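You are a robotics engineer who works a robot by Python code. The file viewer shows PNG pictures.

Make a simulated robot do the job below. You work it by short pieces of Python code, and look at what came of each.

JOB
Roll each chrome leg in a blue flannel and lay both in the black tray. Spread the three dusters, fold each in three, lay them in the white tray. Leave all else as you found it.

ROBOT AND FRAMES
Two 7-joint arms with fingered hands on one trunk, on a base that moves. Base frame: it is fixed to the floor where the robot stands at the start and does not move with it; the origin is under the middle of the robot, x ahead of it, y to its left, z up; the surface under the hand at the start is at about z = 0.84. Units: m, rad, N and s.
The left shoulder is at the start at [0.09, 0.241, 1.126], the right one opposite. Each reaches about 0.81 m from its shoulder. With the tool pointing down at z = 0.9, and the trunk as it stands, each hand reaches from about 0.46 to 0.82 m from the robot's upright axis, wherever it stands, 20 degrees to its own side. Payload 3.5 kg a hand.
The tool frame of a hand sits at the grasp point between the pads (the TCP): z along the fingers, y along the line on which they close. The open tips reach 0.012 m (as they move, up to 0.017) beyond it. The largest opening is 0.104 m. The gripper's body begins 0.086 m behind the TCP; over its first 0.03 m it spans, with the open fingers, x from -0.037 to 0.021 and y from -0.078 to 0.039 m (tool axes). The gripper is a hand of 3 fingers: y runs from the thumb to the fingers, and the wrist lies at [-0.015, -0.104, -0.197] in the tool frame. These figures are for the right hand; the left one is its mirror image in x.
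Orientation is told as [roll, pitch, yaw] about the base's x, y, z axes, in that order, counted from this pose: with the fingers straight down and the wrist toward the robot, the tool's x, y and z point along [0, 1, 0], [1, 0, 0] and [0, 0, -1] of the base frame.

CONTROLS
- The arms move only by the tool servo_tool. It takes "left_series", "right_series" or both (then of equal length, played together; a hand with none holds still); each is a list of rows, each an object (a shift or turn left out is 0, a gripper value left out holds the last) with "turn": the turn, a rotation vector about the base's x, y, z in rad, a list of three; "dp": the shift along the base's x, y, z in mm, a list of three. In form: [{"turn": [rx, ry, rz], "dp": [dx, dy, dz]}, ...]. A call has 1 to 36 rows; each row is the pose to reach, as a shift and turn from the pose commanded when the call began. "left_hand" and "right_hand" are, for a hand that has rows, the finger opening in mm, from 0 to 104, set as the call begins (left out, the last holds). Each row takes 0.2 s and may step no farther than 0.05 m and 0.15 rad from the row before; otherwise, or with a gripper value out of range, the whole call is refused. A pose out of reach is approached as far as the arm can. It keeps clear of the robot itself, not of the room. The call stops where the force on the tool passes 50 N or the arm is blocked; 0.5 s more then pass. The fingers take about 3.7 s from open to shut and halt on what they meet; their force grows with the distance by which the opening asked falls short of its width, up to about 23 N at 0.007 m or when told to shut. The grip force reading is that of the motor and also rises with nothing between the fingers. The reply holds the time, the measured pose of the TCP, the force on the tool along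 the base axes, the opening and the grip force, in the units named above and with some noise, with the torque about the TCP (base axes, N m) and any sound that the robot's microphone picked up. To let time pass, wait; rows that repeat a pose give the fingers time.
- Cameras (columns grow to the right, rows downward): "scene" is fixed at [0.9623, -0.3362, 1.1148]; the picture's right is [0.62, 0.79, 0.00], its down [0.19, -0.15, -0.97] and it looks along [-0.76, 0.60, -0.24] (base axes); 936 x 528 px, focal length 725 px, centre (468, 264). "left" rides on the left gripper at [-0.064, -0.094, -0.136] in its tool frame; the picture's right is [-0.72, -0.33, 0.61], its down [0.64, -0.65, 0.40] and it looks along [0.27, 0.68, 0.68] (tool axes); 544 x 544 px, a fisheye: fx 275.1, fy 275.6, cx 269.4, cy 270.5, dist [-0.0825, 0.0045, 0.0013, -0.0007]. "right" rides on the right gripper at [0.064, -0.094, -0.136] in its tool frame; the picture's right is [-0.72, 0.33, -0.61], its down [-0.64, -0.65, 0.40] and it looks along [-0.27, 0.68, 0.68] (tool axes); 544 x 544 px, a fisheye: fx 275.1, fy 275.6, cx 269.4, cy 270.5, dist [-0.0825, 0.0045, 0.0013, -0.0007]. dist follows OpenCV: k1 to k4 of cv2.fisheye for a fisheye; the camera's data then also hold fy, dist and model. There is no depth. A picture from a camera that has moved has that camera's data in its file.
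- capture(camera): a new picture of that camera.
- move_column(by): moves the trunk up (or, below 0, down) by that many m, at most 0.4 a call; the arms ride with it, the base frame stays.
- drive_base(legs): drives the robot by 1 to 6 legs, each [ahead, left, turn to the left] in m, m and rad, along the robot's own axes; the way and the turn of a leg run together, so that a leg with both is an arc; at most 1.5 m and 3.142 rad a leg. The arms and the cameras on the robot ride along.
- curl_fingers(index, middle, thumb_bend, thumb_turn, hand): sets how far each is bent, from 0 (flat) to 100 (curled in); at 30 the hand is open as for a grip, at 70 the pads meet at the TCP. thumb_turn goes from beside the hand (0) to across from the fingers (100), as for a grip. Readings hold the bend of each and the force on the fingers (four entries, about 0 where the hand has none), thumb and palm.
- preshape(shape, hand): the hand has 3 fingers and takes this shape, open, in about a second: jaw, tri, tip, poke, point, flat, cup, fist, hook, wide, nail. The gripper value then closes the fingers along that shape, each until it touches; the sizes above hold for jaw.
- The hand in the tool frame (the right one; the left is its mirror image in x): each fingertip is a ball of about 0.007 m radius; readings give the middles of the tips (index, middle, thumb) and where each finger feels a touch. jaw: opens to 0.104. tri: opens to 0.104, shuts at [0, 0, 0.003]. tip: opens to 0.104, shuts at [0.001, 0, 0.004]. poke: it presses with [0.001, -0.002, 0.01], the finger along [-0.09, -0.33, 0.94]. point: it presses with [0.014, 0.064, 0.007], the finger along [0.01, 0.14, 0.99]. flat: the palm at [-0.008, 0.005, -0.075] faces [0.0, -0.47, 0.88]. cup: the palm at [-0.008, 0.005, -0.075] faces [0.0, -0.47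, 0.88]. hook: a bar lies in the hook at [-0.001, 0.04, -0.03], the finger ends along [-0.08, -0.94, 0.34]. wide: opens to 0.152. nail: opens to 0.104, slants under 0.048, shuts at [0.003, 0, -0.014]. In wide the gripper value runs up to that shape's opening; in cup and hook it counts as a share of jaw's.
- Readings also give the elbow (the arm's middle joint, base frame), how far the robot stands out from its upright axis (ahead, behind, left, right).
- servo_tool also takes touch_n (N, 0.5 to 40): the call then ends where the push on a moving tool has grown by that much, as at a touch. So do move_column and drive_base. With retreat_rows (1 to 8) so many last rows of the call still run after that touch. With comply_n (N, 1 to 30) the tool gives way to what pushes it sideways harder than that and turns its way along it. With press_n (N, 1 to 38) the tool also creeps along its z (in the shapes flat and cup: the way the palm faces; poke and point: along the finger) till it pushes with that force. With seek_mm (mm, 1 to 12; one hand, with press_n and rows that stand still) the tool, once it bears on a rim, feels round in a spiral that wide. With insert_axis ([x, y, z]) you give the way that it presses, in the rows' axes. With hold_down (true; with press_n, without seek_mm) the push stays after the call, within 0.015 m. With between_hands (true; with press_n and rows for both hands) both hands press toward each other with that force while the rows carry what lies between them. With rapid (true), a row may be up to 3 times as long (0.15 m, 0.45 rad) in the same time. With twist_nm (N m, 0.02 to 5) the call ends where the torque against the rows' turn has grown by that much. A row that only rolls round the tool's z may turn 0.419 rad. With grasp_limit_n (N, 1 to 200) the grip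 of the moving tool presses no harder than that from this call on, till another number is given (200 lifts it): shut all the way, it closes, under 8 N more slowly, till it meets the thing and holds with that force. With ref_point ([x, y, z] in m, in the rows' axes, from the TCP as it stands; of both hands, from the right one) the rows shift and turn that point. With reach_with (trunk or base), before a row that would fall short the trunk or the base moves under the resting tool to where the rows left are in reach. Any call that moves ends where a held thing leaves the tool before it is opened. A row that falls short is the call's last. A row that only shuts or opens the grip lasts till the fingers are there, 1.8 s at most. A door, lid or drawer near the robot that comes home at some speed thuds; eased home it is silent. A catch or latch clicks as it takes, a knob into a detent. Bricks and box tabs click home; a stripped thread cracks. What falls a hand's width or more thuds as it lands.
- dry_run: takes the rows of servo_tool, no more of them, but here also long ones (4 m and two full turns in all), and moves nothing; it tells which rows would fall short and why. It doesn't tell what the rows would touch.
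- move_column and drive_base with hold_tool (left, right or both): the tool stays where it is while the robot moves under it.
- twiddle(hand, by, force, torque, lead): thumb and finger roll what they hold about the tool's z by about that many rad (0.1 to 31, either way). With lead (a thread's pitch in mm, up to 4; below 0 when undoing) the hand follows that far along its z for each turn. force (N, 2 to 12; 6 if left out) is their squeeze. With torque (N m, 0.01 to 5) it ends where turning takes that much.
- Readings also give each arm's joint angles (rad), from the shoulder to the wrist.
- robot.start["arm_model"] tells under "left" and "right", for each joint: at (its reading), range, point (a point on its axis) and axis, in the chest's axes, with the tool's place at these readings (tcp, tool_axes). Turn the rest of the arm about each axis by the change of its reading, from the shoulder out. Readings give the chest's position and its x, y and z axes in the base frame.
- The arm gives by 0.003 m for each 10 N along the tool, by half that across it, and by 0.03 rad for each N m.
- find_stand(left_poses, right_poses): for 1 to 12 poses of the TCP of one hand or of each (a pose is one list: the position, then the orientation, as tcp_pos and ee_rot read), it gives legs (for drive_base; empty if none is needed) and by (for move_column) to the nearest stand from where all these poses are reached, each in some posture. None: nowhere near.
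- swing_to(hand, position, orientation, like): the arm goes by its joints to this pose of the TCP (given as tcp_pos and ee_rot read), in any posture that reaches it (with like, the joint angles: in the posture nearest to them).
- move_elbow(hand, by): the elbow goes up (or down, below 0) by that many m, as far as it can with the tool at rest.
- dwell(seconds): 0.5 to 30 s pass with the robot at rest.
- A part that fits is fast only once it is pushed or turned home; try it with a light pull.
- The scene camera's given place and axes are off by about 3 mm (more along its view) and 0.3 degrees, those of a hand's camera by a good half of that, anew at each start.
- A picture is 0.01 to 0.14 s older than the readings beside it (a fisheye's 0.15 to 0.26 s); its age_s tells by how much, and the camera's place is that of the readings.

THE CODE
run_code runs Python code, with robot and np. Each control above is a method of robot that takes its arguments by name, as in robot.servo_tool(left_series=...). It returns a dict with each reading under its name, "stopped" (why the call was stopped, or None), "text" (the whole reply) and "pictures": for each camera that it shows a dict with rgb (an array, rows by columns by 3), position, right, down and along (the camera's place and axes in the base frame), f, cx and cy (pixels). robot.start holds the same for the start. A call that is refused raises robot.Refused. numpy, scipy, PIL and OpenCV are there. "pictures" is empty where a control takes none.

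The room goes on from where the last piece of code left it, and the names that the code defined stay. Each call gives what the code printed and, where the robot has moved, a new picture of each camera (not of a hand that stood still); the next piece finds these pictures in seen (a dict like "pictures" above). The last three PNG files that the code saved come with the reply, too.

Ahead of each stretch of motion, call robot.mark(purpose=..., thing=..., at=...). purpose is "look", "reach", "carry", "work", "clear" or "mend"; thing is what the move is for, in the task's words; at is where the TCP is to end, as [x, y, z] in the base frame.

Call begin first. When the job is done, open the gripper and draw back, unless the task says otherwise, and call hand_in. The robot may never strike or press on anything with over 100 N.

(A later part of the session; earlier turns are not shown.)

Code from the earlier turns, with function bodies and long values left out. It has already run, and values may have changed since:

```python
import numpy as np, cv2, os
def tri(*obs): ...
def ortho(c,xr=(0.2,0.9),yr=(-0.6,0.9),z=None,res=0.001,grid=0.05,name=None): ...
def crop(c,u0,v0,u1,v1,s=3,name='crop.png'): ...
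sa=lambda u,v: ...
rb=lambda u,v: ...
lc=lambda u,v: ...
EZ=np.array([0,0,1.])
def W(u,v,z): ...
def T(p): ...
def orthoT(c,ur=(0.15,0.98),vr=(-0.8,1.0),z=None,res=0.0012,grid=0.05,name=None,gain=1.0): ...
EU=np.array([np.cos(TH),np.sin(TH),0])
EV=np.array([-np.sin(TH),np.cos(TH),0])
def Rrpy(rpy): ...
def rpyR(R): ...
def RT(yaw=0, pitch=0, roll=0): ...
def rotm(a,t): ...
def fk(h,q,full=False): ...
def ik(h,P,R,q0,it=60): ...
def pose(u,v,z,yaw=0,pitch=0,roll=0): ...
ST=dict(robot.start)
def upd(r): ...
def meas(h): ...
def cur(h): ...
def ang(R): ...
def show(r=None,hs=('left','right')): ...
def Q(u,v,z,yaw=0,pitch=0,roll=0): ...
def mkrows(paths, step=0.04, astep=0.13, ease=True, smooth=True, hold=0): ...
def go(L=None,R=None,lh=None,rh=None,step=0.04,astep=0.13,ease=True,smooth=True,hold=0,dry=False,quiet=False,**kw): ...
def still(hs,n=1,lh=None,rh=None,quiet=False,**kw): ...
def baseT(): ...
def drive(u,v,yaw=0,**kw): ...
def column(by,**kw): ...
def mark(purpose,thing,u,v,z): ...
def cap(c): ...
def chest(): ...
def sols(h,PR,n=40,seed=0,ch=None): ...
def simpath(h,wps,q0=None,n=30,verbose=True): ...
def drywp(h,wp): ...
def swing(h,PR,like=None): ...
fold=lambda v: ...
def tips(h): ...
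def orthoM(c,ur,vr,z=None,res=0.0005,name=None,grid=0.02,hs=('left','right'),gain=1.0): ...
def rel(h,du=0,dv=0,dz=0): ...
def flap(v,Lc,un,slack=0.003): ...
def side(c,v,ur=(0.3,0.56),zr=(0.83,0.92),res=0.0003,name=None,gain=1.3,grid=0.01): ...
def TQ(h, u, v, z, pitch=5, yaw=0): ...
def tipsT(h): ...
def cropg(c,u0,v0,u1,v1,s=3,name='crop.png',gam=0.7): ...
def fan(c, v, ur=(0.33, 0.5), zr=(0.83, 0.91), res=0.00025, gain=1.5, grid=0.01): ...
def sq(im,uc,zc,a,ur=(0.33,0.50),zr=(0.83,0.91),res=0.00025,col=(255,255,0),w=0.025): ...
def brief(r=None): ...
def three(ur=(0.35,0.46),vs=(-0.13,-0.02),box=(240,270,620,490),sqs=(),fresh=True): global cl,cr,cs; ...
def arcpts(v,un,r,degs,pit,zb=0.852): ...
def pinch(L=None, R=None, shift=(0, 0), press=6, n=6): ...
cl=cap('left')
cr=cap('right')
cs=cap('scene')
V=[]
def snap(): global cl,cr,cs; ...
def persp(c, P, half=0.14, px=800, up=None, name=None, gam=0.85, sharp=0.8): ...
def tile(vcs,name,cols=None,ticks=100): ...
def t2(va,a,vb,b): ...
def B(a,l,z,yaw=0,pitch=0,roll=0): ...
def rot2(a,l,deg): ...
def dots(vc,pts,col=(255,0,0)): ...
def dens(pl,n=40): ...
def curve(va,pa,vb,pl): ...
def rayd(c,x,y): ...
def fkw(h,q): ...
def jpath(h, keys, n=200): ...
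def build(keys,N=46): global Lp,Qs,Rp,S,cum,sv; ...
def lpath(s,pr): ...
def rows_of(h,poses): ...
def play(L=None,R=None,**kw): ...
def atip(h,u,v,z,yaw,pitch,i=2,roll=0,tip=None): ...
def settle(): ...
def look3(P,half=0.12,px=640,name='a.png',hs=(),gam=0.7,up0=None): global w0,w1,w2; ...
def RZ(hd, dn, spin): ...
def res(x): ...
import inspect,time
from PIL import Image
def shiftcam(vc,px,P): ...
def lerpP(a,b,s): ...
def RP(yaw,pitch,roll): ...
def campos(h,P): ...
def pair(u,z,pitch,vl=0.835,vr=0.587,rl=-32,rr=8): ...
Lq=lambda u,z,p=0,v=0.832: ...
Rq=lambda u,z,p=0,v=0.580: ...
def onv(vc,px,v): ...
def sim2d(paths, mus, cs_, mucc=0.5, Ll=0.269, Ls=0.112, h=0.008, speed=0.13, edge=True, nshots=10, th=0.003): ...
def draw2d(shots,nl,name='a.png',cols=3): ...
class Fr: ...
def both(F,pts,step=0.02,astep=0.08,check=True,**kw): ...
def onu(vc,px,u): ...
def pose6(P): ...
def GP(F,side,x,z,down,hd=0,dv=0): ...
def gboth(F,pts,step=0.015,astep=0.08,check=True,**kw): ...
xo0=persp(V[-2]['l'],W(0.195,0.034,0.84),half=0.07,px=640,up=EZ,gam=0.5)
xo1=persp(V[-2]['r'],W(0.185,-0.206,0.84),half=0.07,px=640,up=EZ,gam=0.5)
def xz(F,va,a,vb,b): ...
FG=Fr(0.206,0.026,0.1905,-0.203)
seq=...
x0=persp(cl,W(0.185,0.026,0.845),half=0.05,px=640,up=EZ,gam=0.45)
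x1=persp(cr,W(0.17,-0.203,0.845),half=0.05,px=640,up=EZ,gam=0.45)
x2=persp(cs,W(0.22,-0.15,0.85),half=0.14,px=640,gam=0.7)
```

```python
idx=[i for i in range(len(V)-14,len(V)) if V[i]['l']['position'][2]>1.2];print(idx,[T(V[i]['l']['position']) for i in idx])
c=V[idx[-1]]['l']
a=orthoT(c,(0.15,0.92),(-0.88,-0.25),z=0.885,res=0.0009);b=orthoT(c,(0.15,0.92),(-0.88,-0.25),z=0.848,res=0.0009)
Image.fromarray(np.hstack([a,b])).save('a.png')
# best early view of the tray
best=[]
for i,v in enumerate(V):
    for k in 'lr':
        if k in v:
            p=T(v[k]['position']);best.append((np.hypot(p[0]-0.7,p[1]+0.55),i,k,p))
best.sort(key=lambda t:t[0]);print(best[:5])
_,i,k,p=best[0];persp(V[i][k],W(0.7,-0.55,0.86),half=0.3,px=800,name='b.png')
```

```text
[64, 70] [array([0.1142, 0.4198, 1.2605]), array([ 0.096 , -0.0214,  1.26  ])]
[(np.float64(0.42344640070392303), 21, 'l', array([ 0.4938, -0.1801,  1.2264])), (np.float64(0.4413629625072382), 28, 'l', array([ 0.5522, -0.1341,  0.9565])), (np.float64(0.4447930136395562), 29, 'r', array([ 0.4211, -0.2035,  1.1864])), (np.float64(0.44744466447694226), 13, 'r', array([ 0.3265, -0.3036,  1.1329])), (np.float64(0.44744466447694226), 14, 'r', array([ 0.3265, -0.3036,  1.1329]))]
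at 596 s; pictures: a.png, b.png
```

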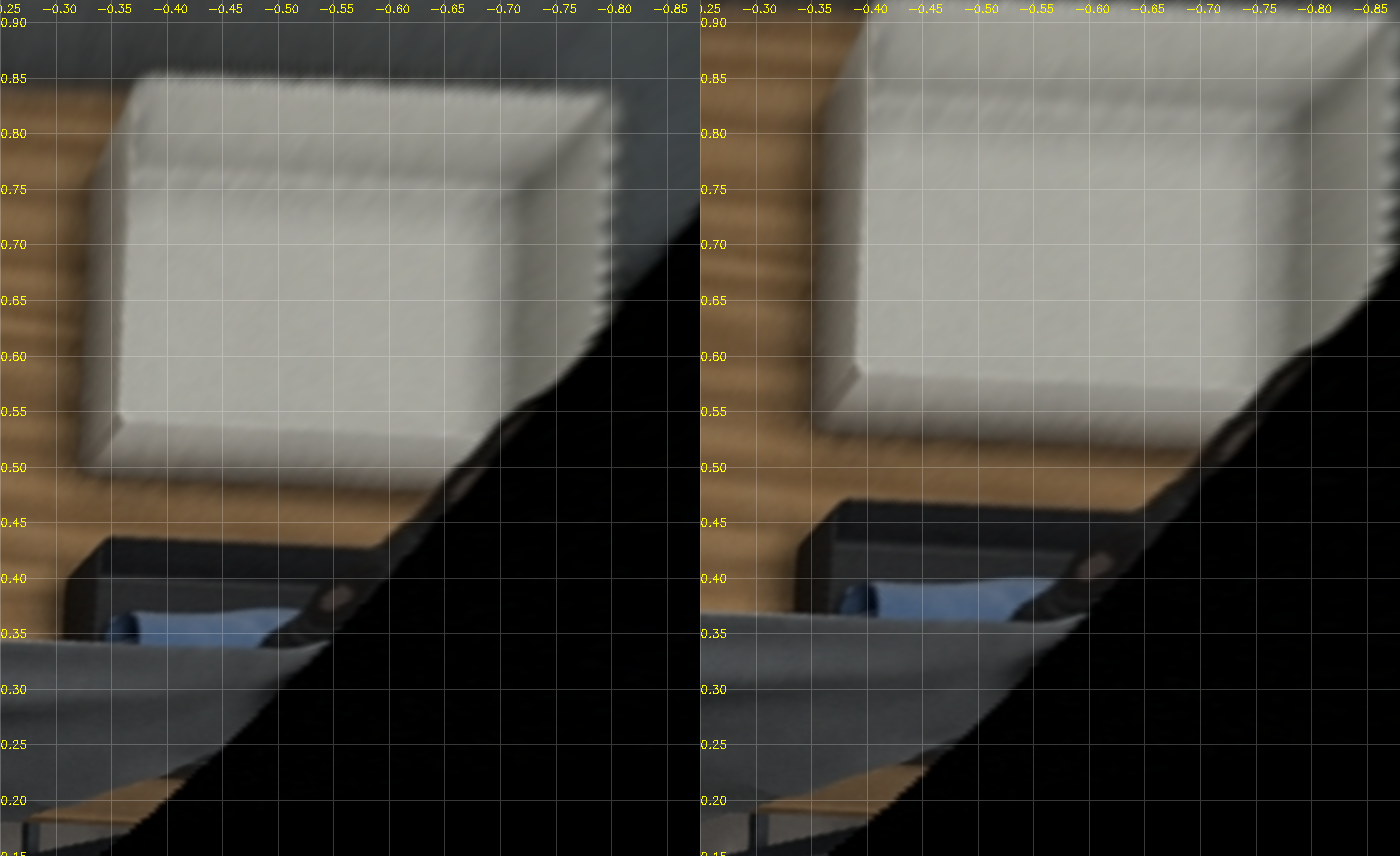

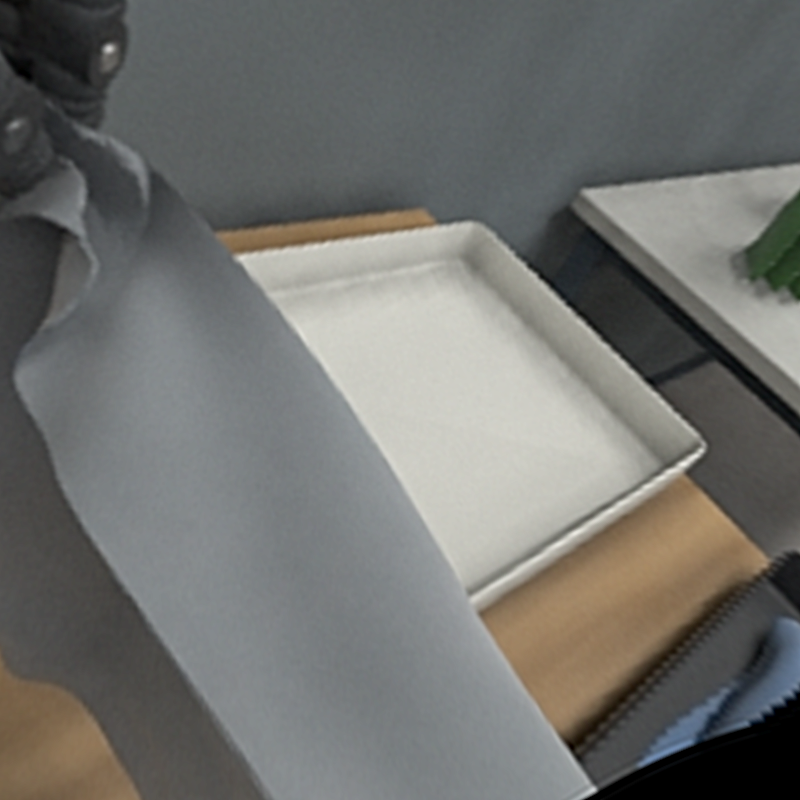

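```python
bu,bv,by=baseT();e=np.array([np.cos(np.radians(by)),np.sin(np.radians(by))]);nl_=np.array([-e[1],e[0]])
def onbase(px,lat):
    o=T(cs['position']);d=rayd(cs,*px)@np.array([EU,EV,EZ]).T
    t=(lat-(o[:2]-[bu,bv+0.012])@nl_)/(d[:2]@nl_);p=o+t*d;return np.round([(p[:2]-[bu,bv+0.012])@e,lat,p[2]],3)
print('door bottom mid',onbase((88,238),0),'door top mid',onbase((74,98),0),'body bottom mid',onbase((95,290),0),'handle',onbase((155,170),0.07))
print(T(ST['chest position']),ST['chest axes'],ST['trunk travel left (down, up)'] if 'trunk travel left (down, up)' in ST else [k for k in ST if 'trunk' in k])
for u in (0.80,0.83):
    Lw=[Q(u,-0.455,0.98,-3,-55),Q(0.59,-0.455,0.865,-3,-20)];Rw=[Q(u-0.01,-0.685,0.98,-3,-55),Q(0.58,-0.685,0.865,-3,-20)]
    print(robot.find_stand(left_poses=[pose6(p) for p in Lw],right_poses=[pose6(p) for p in Rw])['text'])
print(baseT())
```

```text
door bottom mid [0.096 0.    0.889] door top mid [0.109 0.    1.094] body bottom mid [0.097 0.    0.808] handle [0.18  0.07  0.991]
[-0.293  -0.0634  1.1782] [[0.9584, 0.2424, -0.1507], [-0.2452, 0.9695, 0.0], [0.1461, 0.037, 0.9886]] [-0.272, 0.482]
legs: [[0.375, -0.45, 0.0]]
by: 0.0
legs: None
by: None
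[-0.3492 -0.0635 -2.6761]
at 596 s; pictures: scene
```

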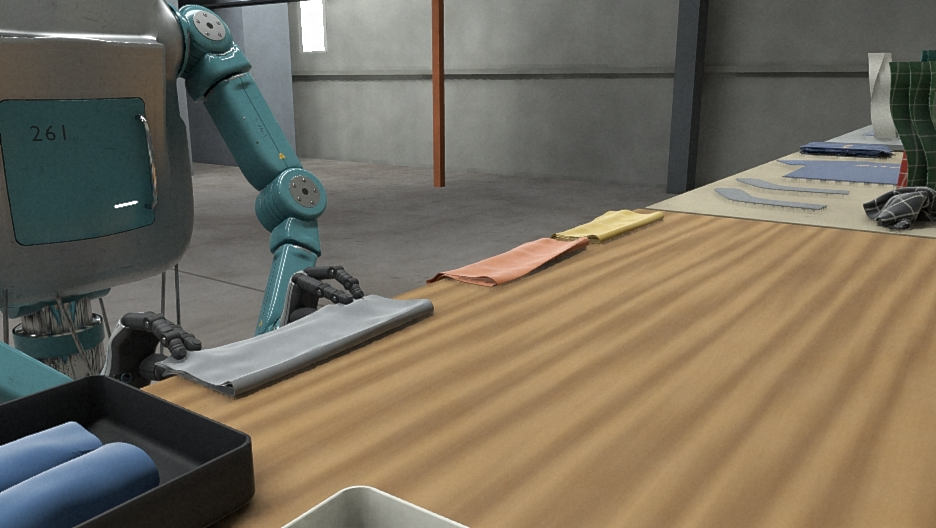

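```python
for ah,z,p in [(0.86,0.14,-60),(0.84,0.14,-55),(0.82,0.14,-50),(0.73,0.025,-35),(0.62,0.025,-15)]:
    Lw=[B(0.55,0.115,1.04,0,-45,0),B(ah,0.115,0.843+z,0,p,0)];Rw=[B(0.55,-0.115,1.04,0,-45,0),B(ah,-0.115,0.843+z,0,p,0)]
    print(ah,p,drywp('left',Lw)[:110],'|',drywp('right',Rw)[:110])
mark('carry','grey duster packet to the white tray',0.25,-0.09,1.05)
FG=Fr(0.206,0.028,0.1905,-0.202)
r=gboth(FG,[(-0.02,0.03,0),(0.0,0.09,20),(0.04,0.16,38),(0.07,0.205,45)],step=0.022,astep=0.09,grasp_limit_n=20)
time.sleep(2);snap()
look3(W(0.27,-0.09,0.99),half=0.17,up0=EZ)
```

```text
0.86 -60 left hand would fall short: row 2 (row 2: the arm is stretched; short by 0.017 m and 0.017 rad; the last pose  | right hand would fall short: row 2 (row 2: the arm is stretched; short by 0.017 m and 0.017 rad; the last pose
0.84 -55 every row is in reach | every row is in reach
0.82 -50 every row is in reach | every row is in reach
0.73 -35 every row is in reach | every row is in reach
0.62 -15 every row is in reach | every row is in reach
L uvz [0.2756 0.0234 1.048 ] ypr [ -3.6 -45.   -0.1] F [-0.3 -3.6 -0.7] open 0.0 gf 20.0 ff [0.1, 0.0, 0.0, 0.0, 0.1, 0.1]
R uvz [ 0.2602 -0.2061  1.0482] ypr [ -4.  -44.9   0.1] F [ 0.7  0.7 -2.7] open 0.0 gf 20.4 ff [0.0, 0.0, 0.1, 0.0, 0.1, 0.0]
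  | left joints allow a turn about the tool's z of: [1.396, -1.92]
  | right joints allow a turn about the tool's z of: [1.745, -4.712]
  | stops so far: 1, the hardest at 85 N
at 600 s; pictures: scene, right, left, a.png
```

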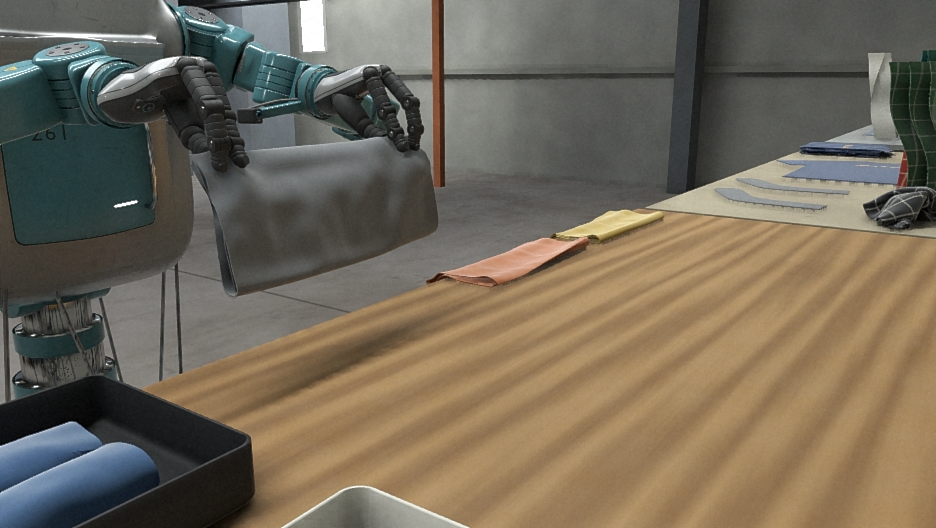

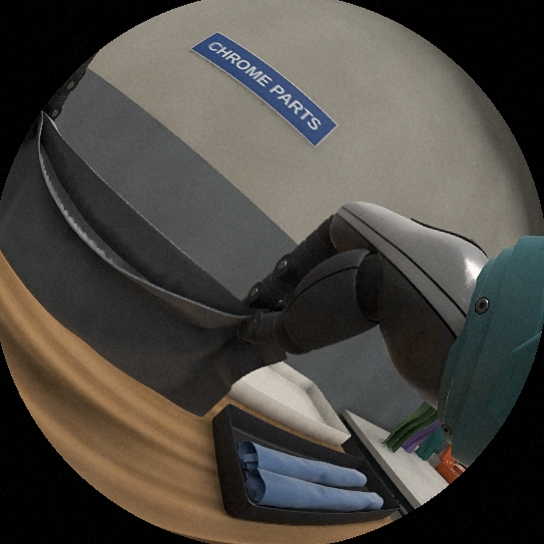

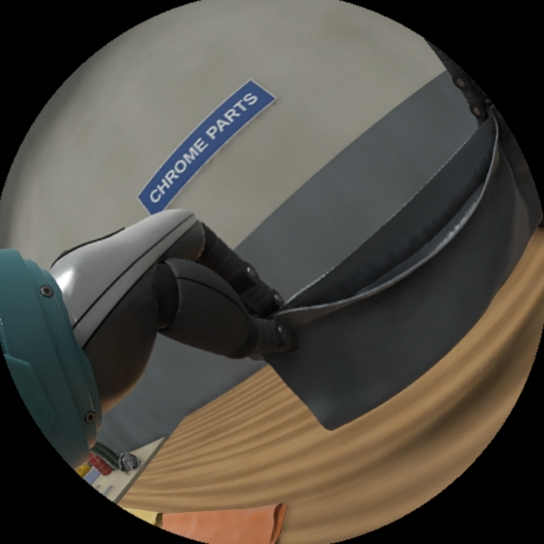

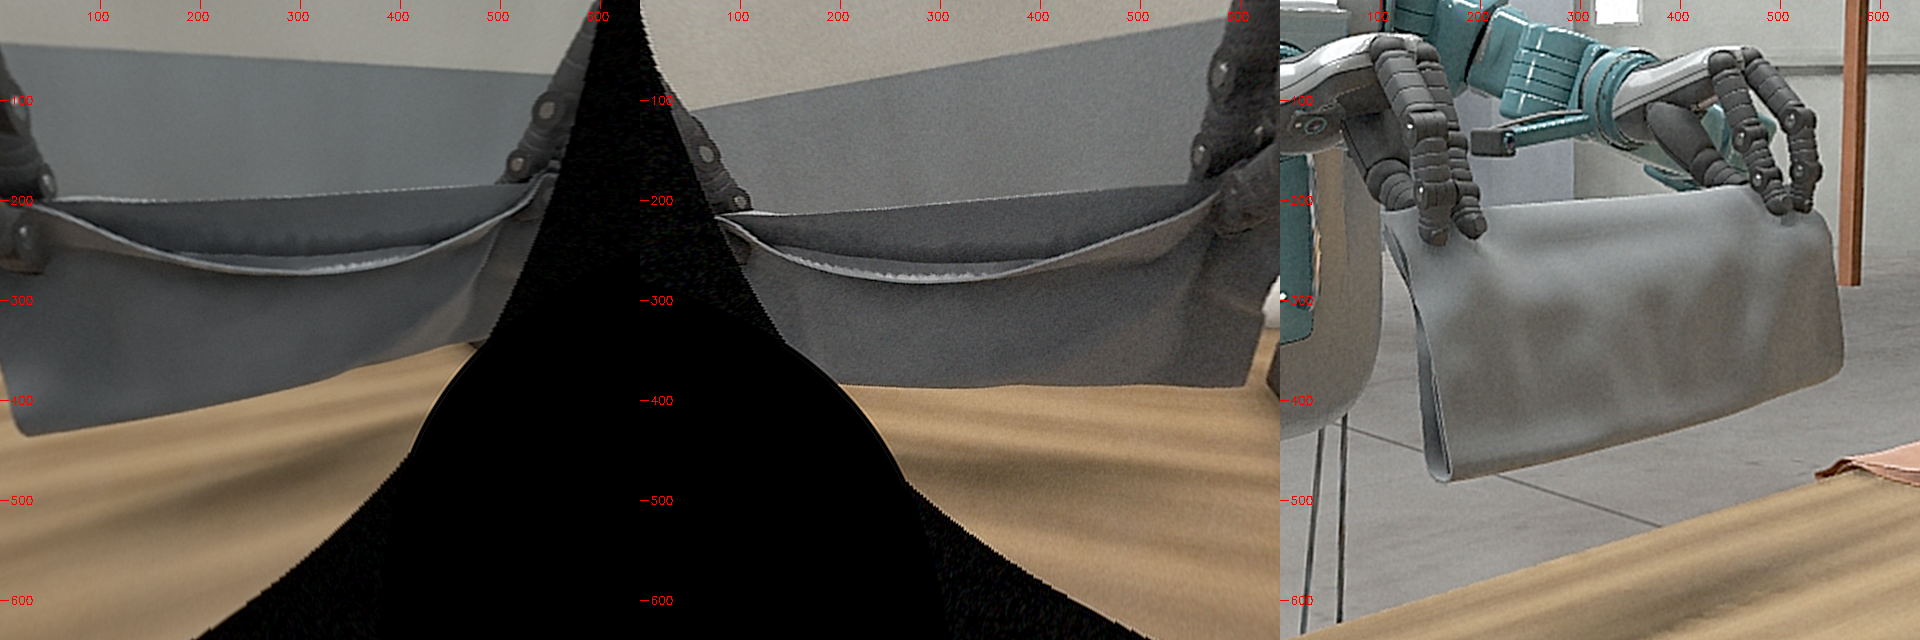

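```python
print(ST['left_elbow'] if 'left_elbow' in ST else [k for k in ST if 'elbow' in k])
mark('carry','grey duster packet to the white tray',0.58,-0.58,1.048)
drive(-0.04,-0.555,-2.7)
time.sleep(1.5);snap()
a=orthoT(cl,(0.45,0.92),(-0.88,-0.25),z=0.889,res=0.0008);b=orthoT(cr,(0.45,0.92),(-0.88,-0.25),z=0.889,res=0.0008)
Image.fromarray(np.hstack([a,b])).save('a.png')
```

```text
[-0.11, 0.294, 1.058]
base [-0.0257 -0.5622 -2.9052]
L uvz [ 0.5955 -0.4774  1.0479] ypr [ -3.8 -45.1  -0.1] F [ 0.2 -3.6 -0.1] open 0.0 gf 20.1 ff [0.0, 0.0, 0.0, 0.0, 0.1, 0.0]
R uvz [ 0.5793 -0.707   1.0479] ypr [ -4.3 -45.    0.2] F [ 0.7  1.  -2.8] open 0.0 gf 20.1 ff [0.1, 0.0, 0.1, 0.1, 0.0, 0.0]
  | stops so far: 1, the hardest at 85 N
at 605 s; pictures: scene, right, left, a.png
```

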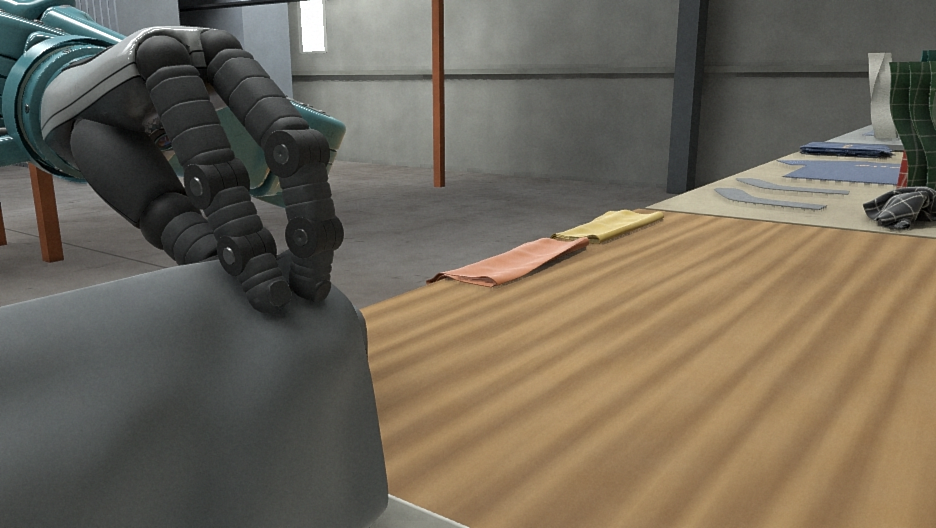

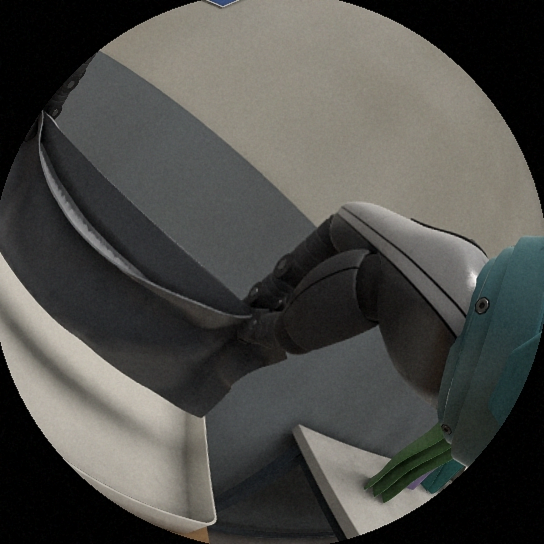

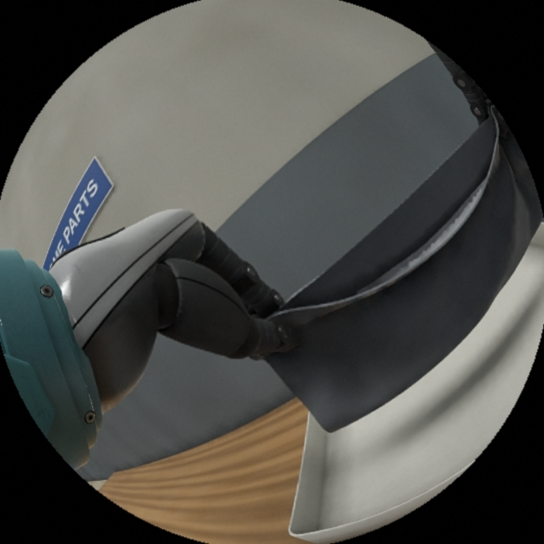

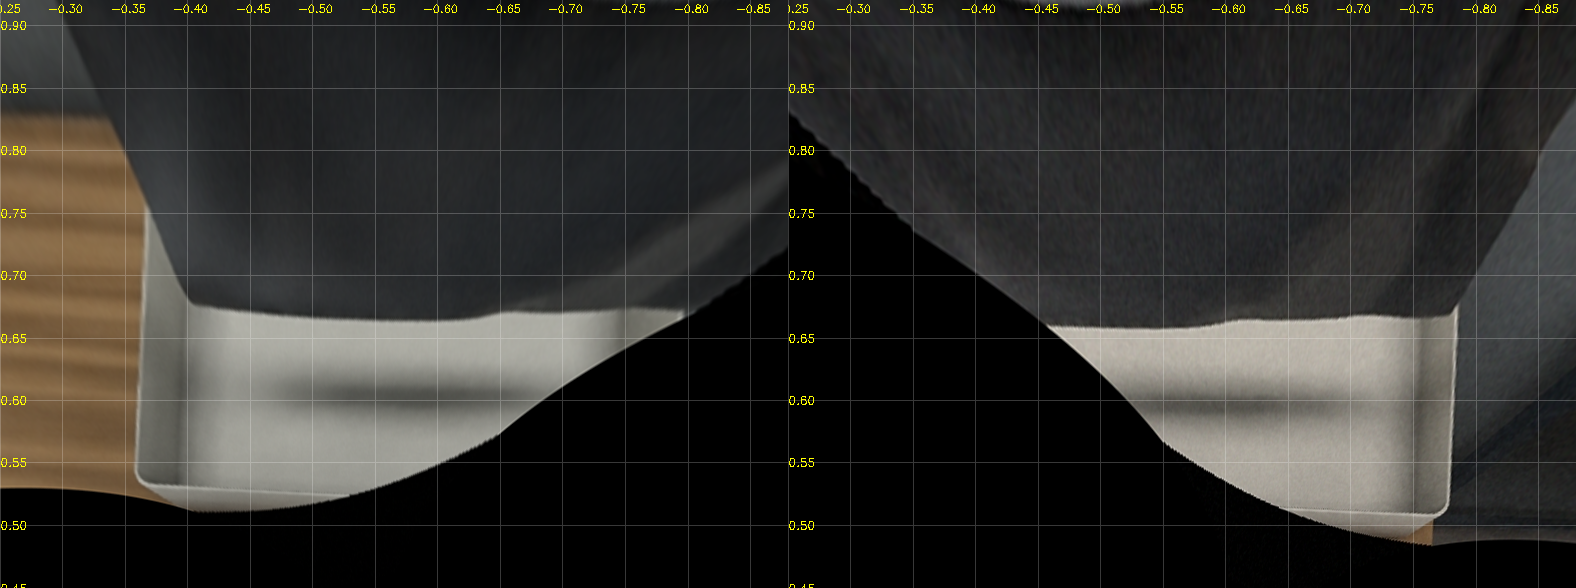

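```python
FT=Fr(0.528,-0.4535,0.514,-0.683)
mark('carry','grey duster packet into the white tray',0.675,-0.578,0.864)
r=both(FT,[(0.17,0.195,-50),(0.24,0.165,-55),(0.264,0.135,-55),(0.258,0.115,-53),(0.235,0.088,-48),(0.195,0.052,-38),(0.165,0.03,-31),(0.153,0.022,-28)],step=0.016,astep=0.08)
time.sleep(1);snap()
a=orthoT(cl,(0.45,0.92),(-0.88,-0.25),z=0.85,res=0.0008);b=orthoT(cr,(0.45,0.92),(-0.88,-0.25),z=0.85,res=0.0008)
Image.fromarray(np.hstack([a,b])).save('a.png')
```

```text
L uvz [ 0.6804 -0.4628  0.8657] ypr [ -3.5 -28.1   0. ] F [-0.1 -2.9  0.9] open 0.0 gf 20.1 ff [0.0, 0.1, 0.0, 0.0, 0.2, 0.0]
R uvz [ 0.6666 -0.6921  0.8655] ypr [ -3.4 -28.2   0.1] F [ 0.4  0.2 -1.3] open 0.0 gf 20.4 ff [0.1, 0.0, 0.0, 0.0, 0.0, 0.1]
  | left joints allow a turn about the tool's z of: [0.873, -1.571]
  | right joints allow a turn about the tool's z of: [1.396, -0.873]
  | stops so far: 1, the hardest at 85 N
at 611 s; pictures: scene, right, left, a.png
```

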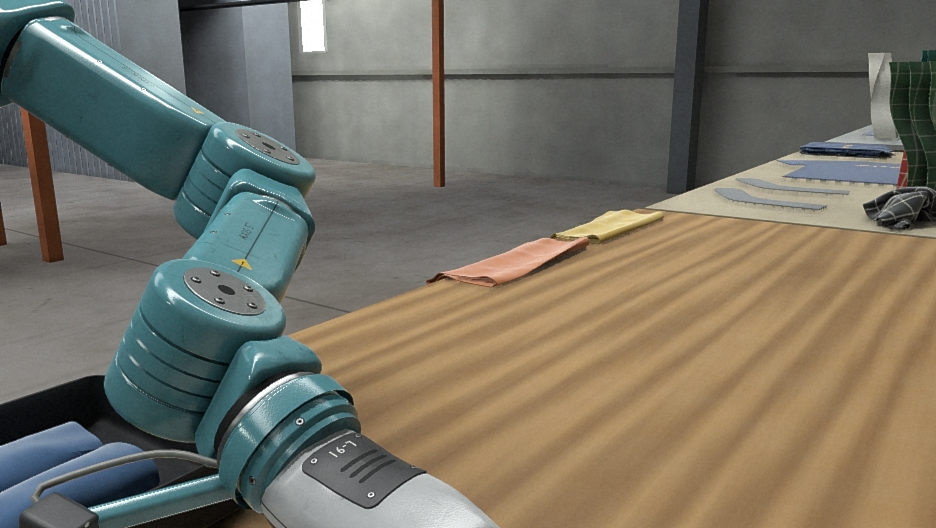

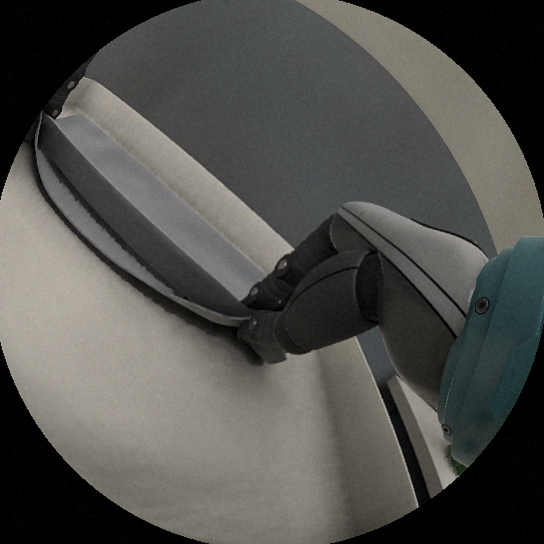

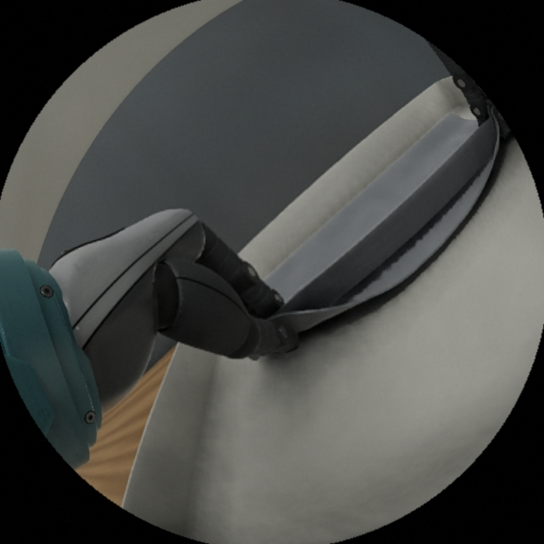

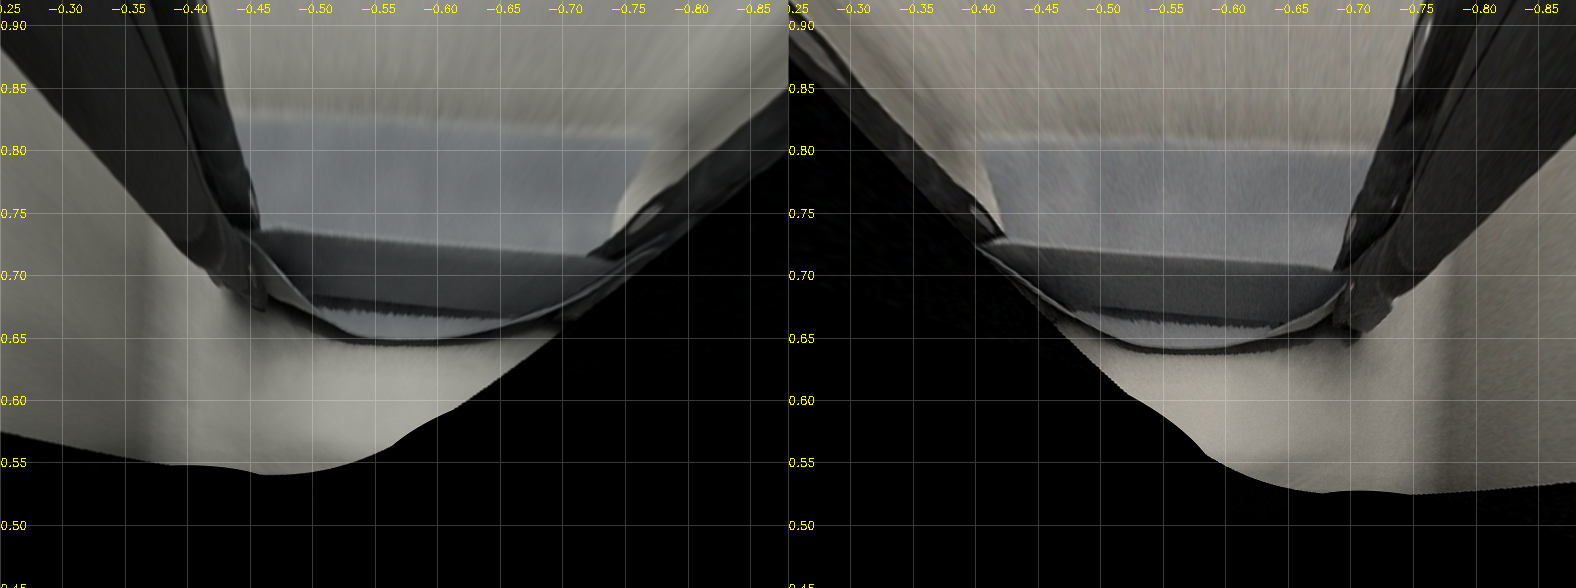

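```python
mark('clear','grey duster packet',0.60,-0.575,1.0)
both(FT,[(0.147,0.026,-28)],lh=34,rh=34,step=0.002,ease=False,hold=3,check=False,quiet=True,grasp_limit_n=200)
r=both(FT,[(0.126,0.03,-26),(0.112,0.06,-22),(0.095,0.12,-18),(0.07,0.16,-15)],step=0.02,astep=0.09,lh=50,rh=50)
time.sleep(1);snap()
a=orthoT(cl,(0.48,0.88),(-0.84,-0.32),z=0.856,res=0.0006);b=orthoT(cr,(0.48,0.88),(-0.84,-0.32),z=0.856,res=0.0006)
Image.fromarray(np.hstack([a,b])).save('a.png')
w0=persp(cl,W(0.72,-0.58,0.855),half=0.2,px=900,up=EZ,gam=0.8);w1=persp(cr,W(0.72,-0.58,0.855),half=0.2,px=900,up=EZ,gam=0.8);tile([w0,w1],'b.png')
```

```text
L uvz [ 0.5975 -0.458   1.0031] ypr [ -3.6 -15.1   0. ] F [ 0.5 -1.3  0.3] open 0.0508 gf 0.1 ff [0.0, 0.0, 0.1, 0.0, 0.0, 0.0]
R uvz [ 0.5837 -0.6873  1.0034] ypr [ -3.2 -15.2  -0.2] F [ 0.9  1.2 -2. ] open 0.0499 gf 0.0 ff [0.1, 0.1, 0.1, 0.0, 0.0, 0.0]
  | left joints allow a turn about the tool's z of: [2.269, -2.269]
  | right joints allow a turn about the tool's z of: [1.92, -2.269]
  | stops so far: 1, the hardest at 85 N
at 615 s; pictures: scene, right, left, a.png, b.png
```

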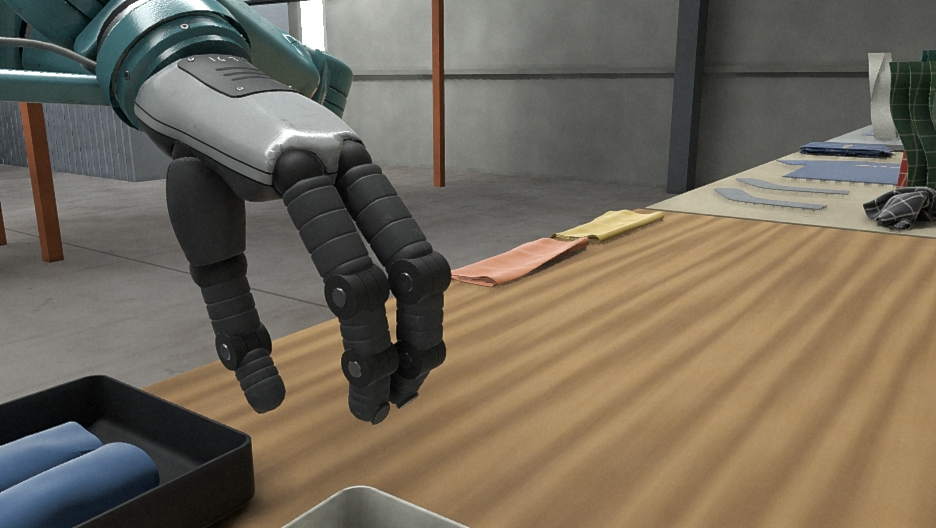

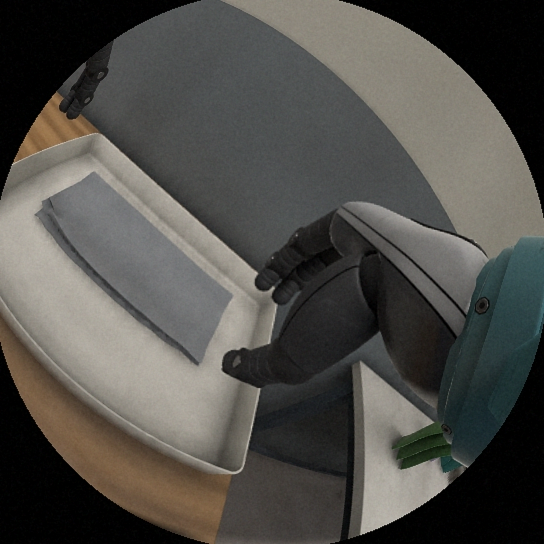

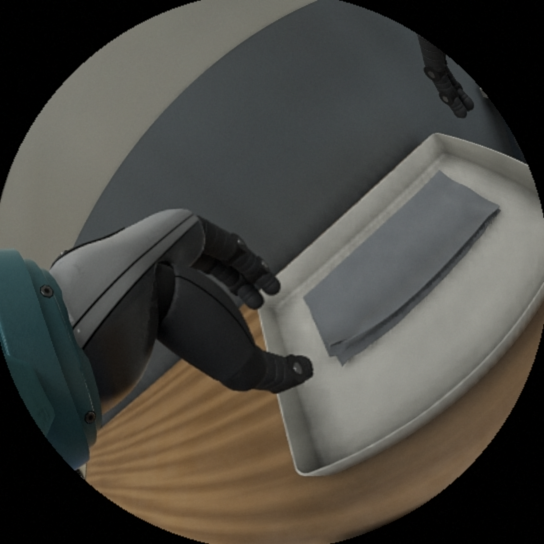

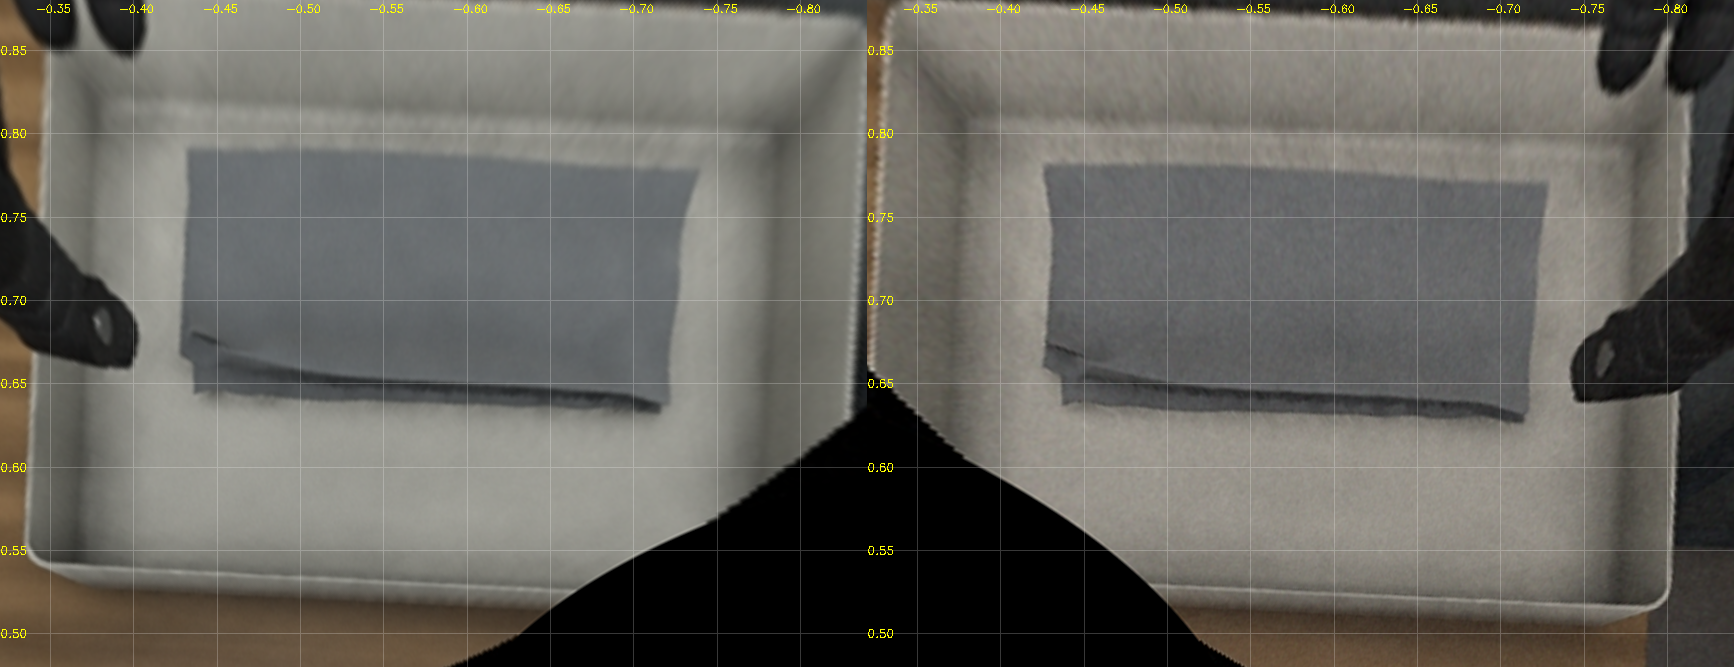

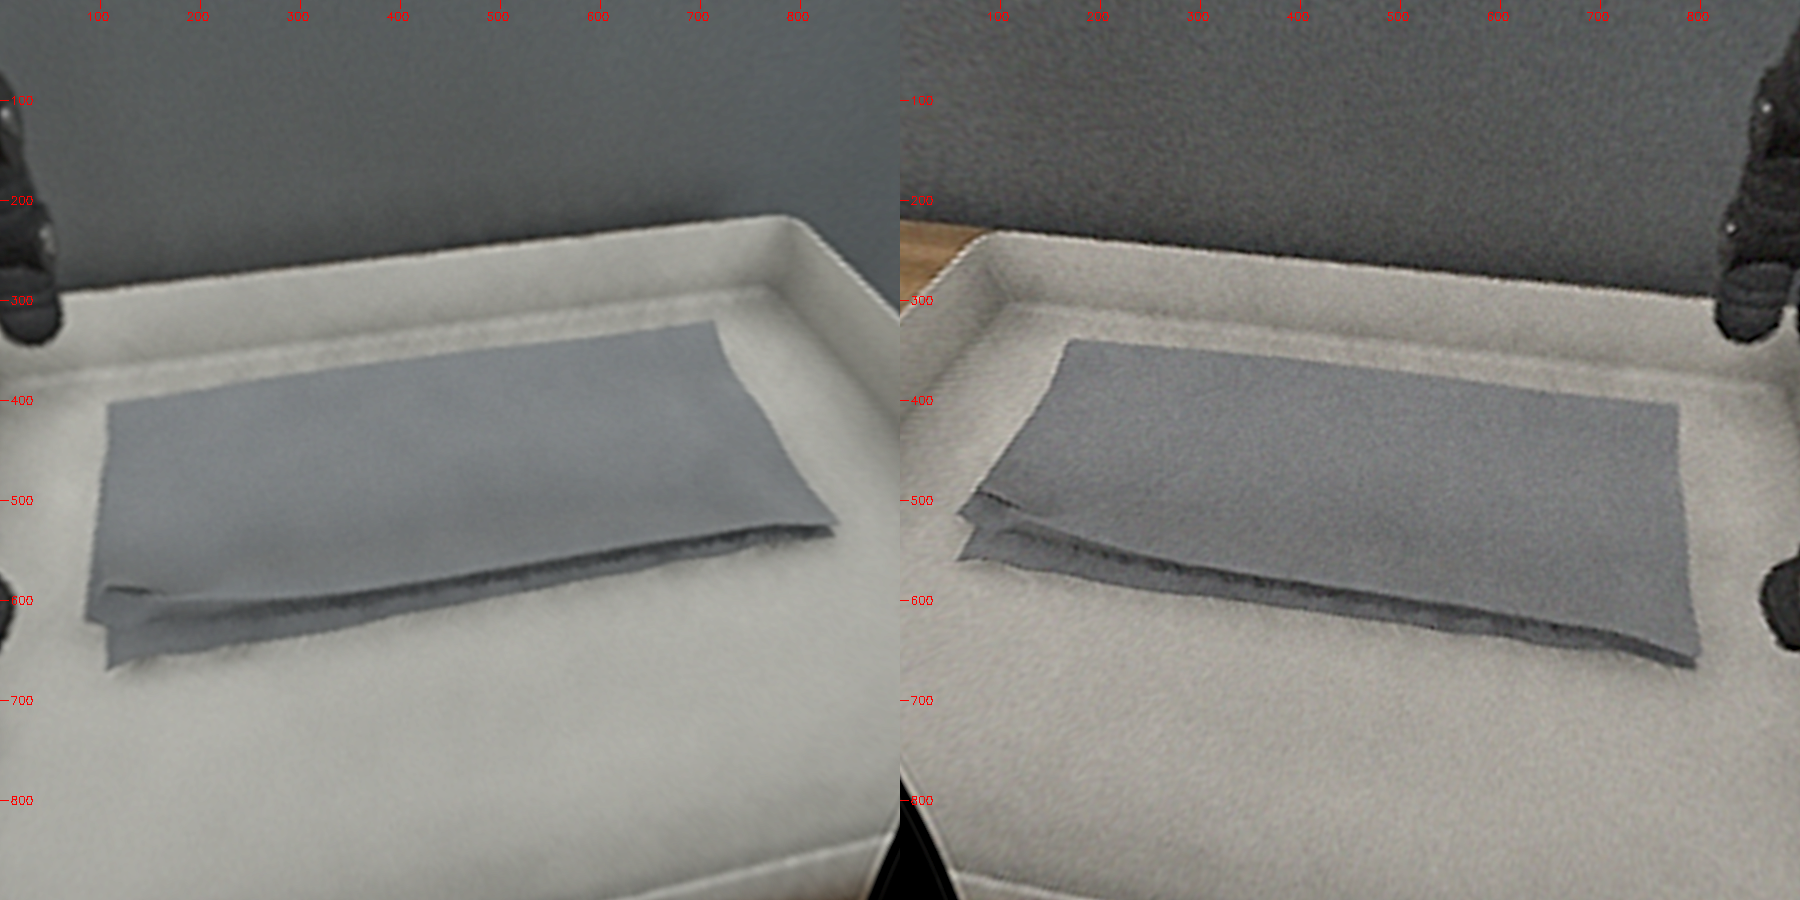

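```python
mark('reach','orange packet, all three layers',0.28,0.35,1.0)
drive(-0.325,0.385,-2.9)
snap()
a=orthoT(cl,(0.13,0.41),(0.12,0.60),z=0.843,res=0.0005,grid=0.02);b=orthoT(cr,(0.13,0.41),(0.12,0.60),z=0.843,res=0.0005,grid=0.02)
Image.fromarray(np.hstack([a,b])).save('a.png');Vo=V[-1];print(T(cl['position']),T(cr['position']))
```

```text
base [-0.3259  0.4219 -4.5095]
L uvz [0.3025 0.51   1.003 ] ypr [ -4.8 -15.1  -0. ] F [ 0.7 -2.3  0.1] open 0.0508 gf 0.0 ff [0.0, 0.0, 0.1, 0.0, 0.0, 0.0]
R uvz [0.2838 0.2809 1.0031] ypr [ -4.5 -14.9   0.2] F [ 0.8  0.2 -1. ] open 0.0499 gf 0.1 ff [0.0, 0.0, 0.0, 0.1, 0.0, 0.1]
  | stops so far: 1, the hardest at 85 N
[0.1719 0.4577 1.11  ] [0.1621 0.3546 1.1094]
at 621 s; pictures: scene, right, left, a.png
```

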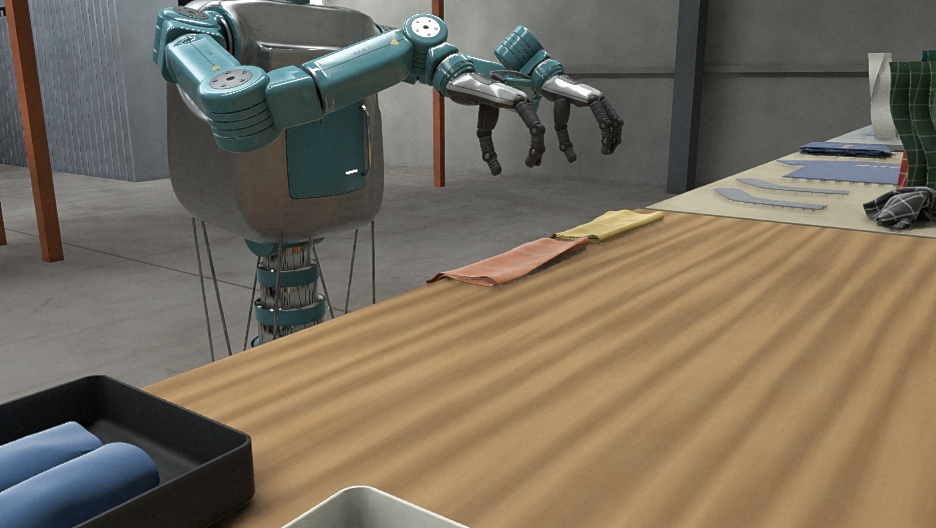

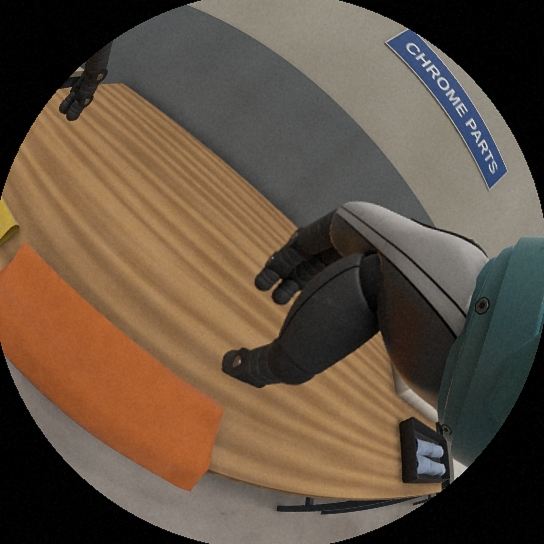

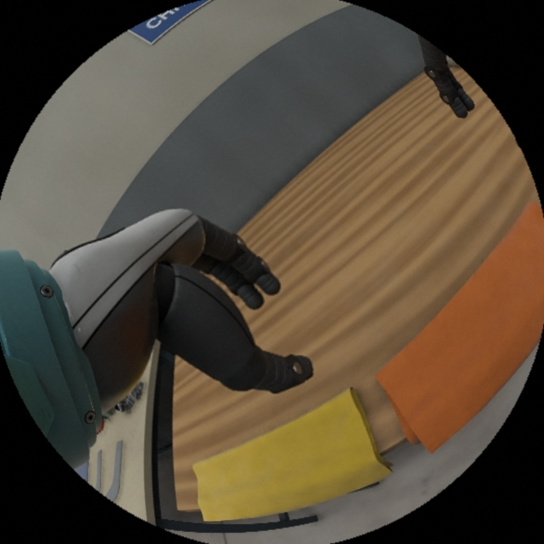

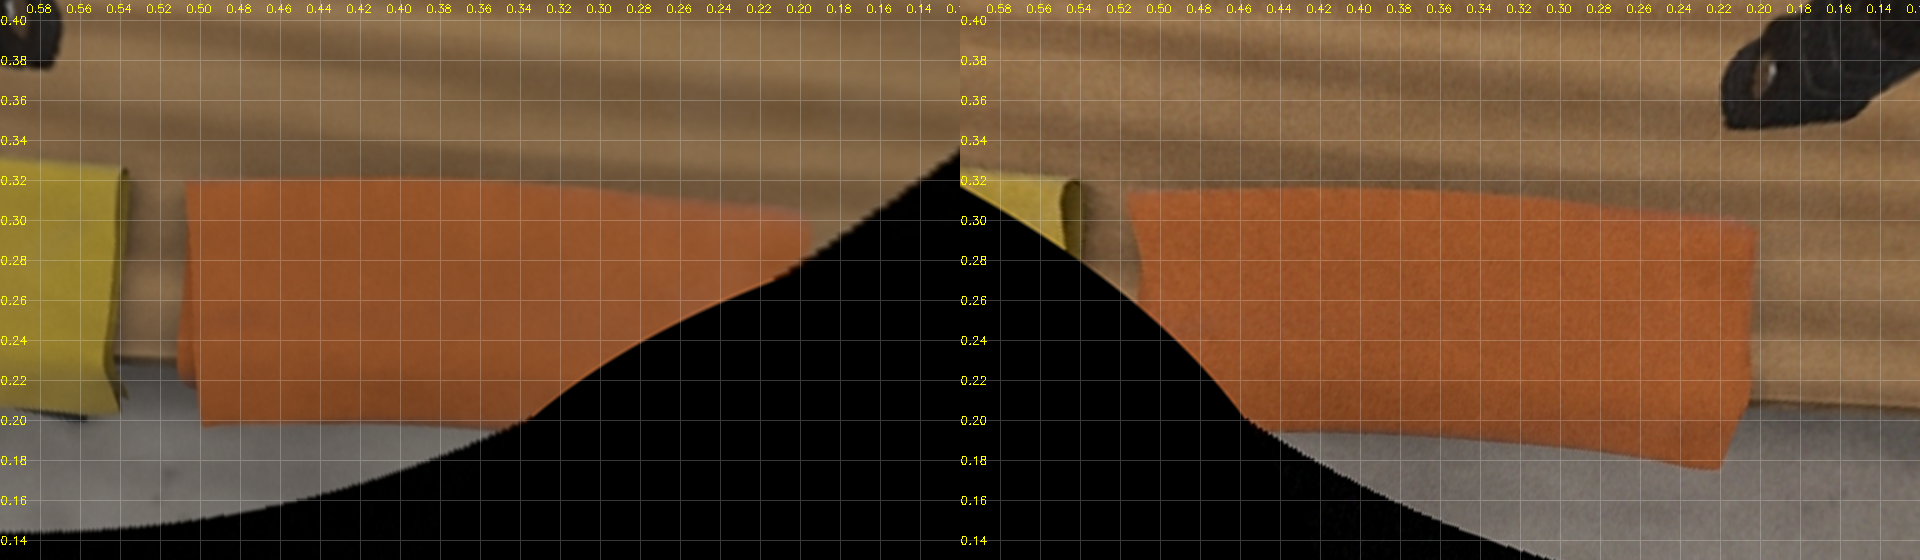

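```python
FO=Fr(0.228,0.472,0.2125,0.247)
mark('reach','orange packet, all three layers',0.215,0.36,0.82)
r=gboth(FO,[(0.0,0.125,55),(-0.055,0.05,28),(-0.066,-0.005,3),(-0.05,-0.026,-8)],step=0.028,astep=0.11,lh=70,rh=70)
snap();print(ST['left_joint angles'],ST['right_joint angles']);print(tipsT('left'),tipsT('right'))
x0=persp(cl,W(0.22,0.46,0.815),half=0.07,px=640,up=EZ,gam=0.5);x1=persp(cr,W(0.205,0.26,0.815),half=0.07,px=640,up=EZ,gam=0.5);x2=persp(cs,W(0.22,0.3,0.84),half=0.14,px=640,gam=0.7)
tile([x0,x1,x2],'a.png')
```

```text
L uvz [0.1772 0.4753 0.8173] ypr [177.5 -82.  178.3] F [-1.7 -5.5  0.7] open 0.0691 gf 0.0 ff [0.0, 0.1, 0.0, 0.1, 0.1, 0.1]
R uvz [0.1625 0.2515 0.817 ] ypr [ 175.7  -81.8 -179.3] F [-1.   0.5 -3.1] open 0.0698 gf 0.0 ff [0.0, 0.0, 0.0, 0.0, 0.0, 0.1]
  | left joints allow a turn about the tool's z of: [5.411, -0.524]
  | right joints allow a turn about the tool's z of: [0.524, -5.236]
  | stops so far: 1, the hardest at 85 N
[0.635, 0.108, -1.641, 0.731, -1.702, -1.859, 2.485] [0.621, 0.232, -1.59, 0.82, -1.745, -1.843, 2.529]
[[0.1754 0.4698 0.8596]
 [0.1759 0.4863 0.8596]
 [0.1854 0.4753 0.7751]] [[0.1615 0.2574 0.8593]
 [0.1596 0.2401 0.8587]
 [0.172  0.2507 0.7749]]
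at 624 s; pictures: scene, right, left, a.png
```

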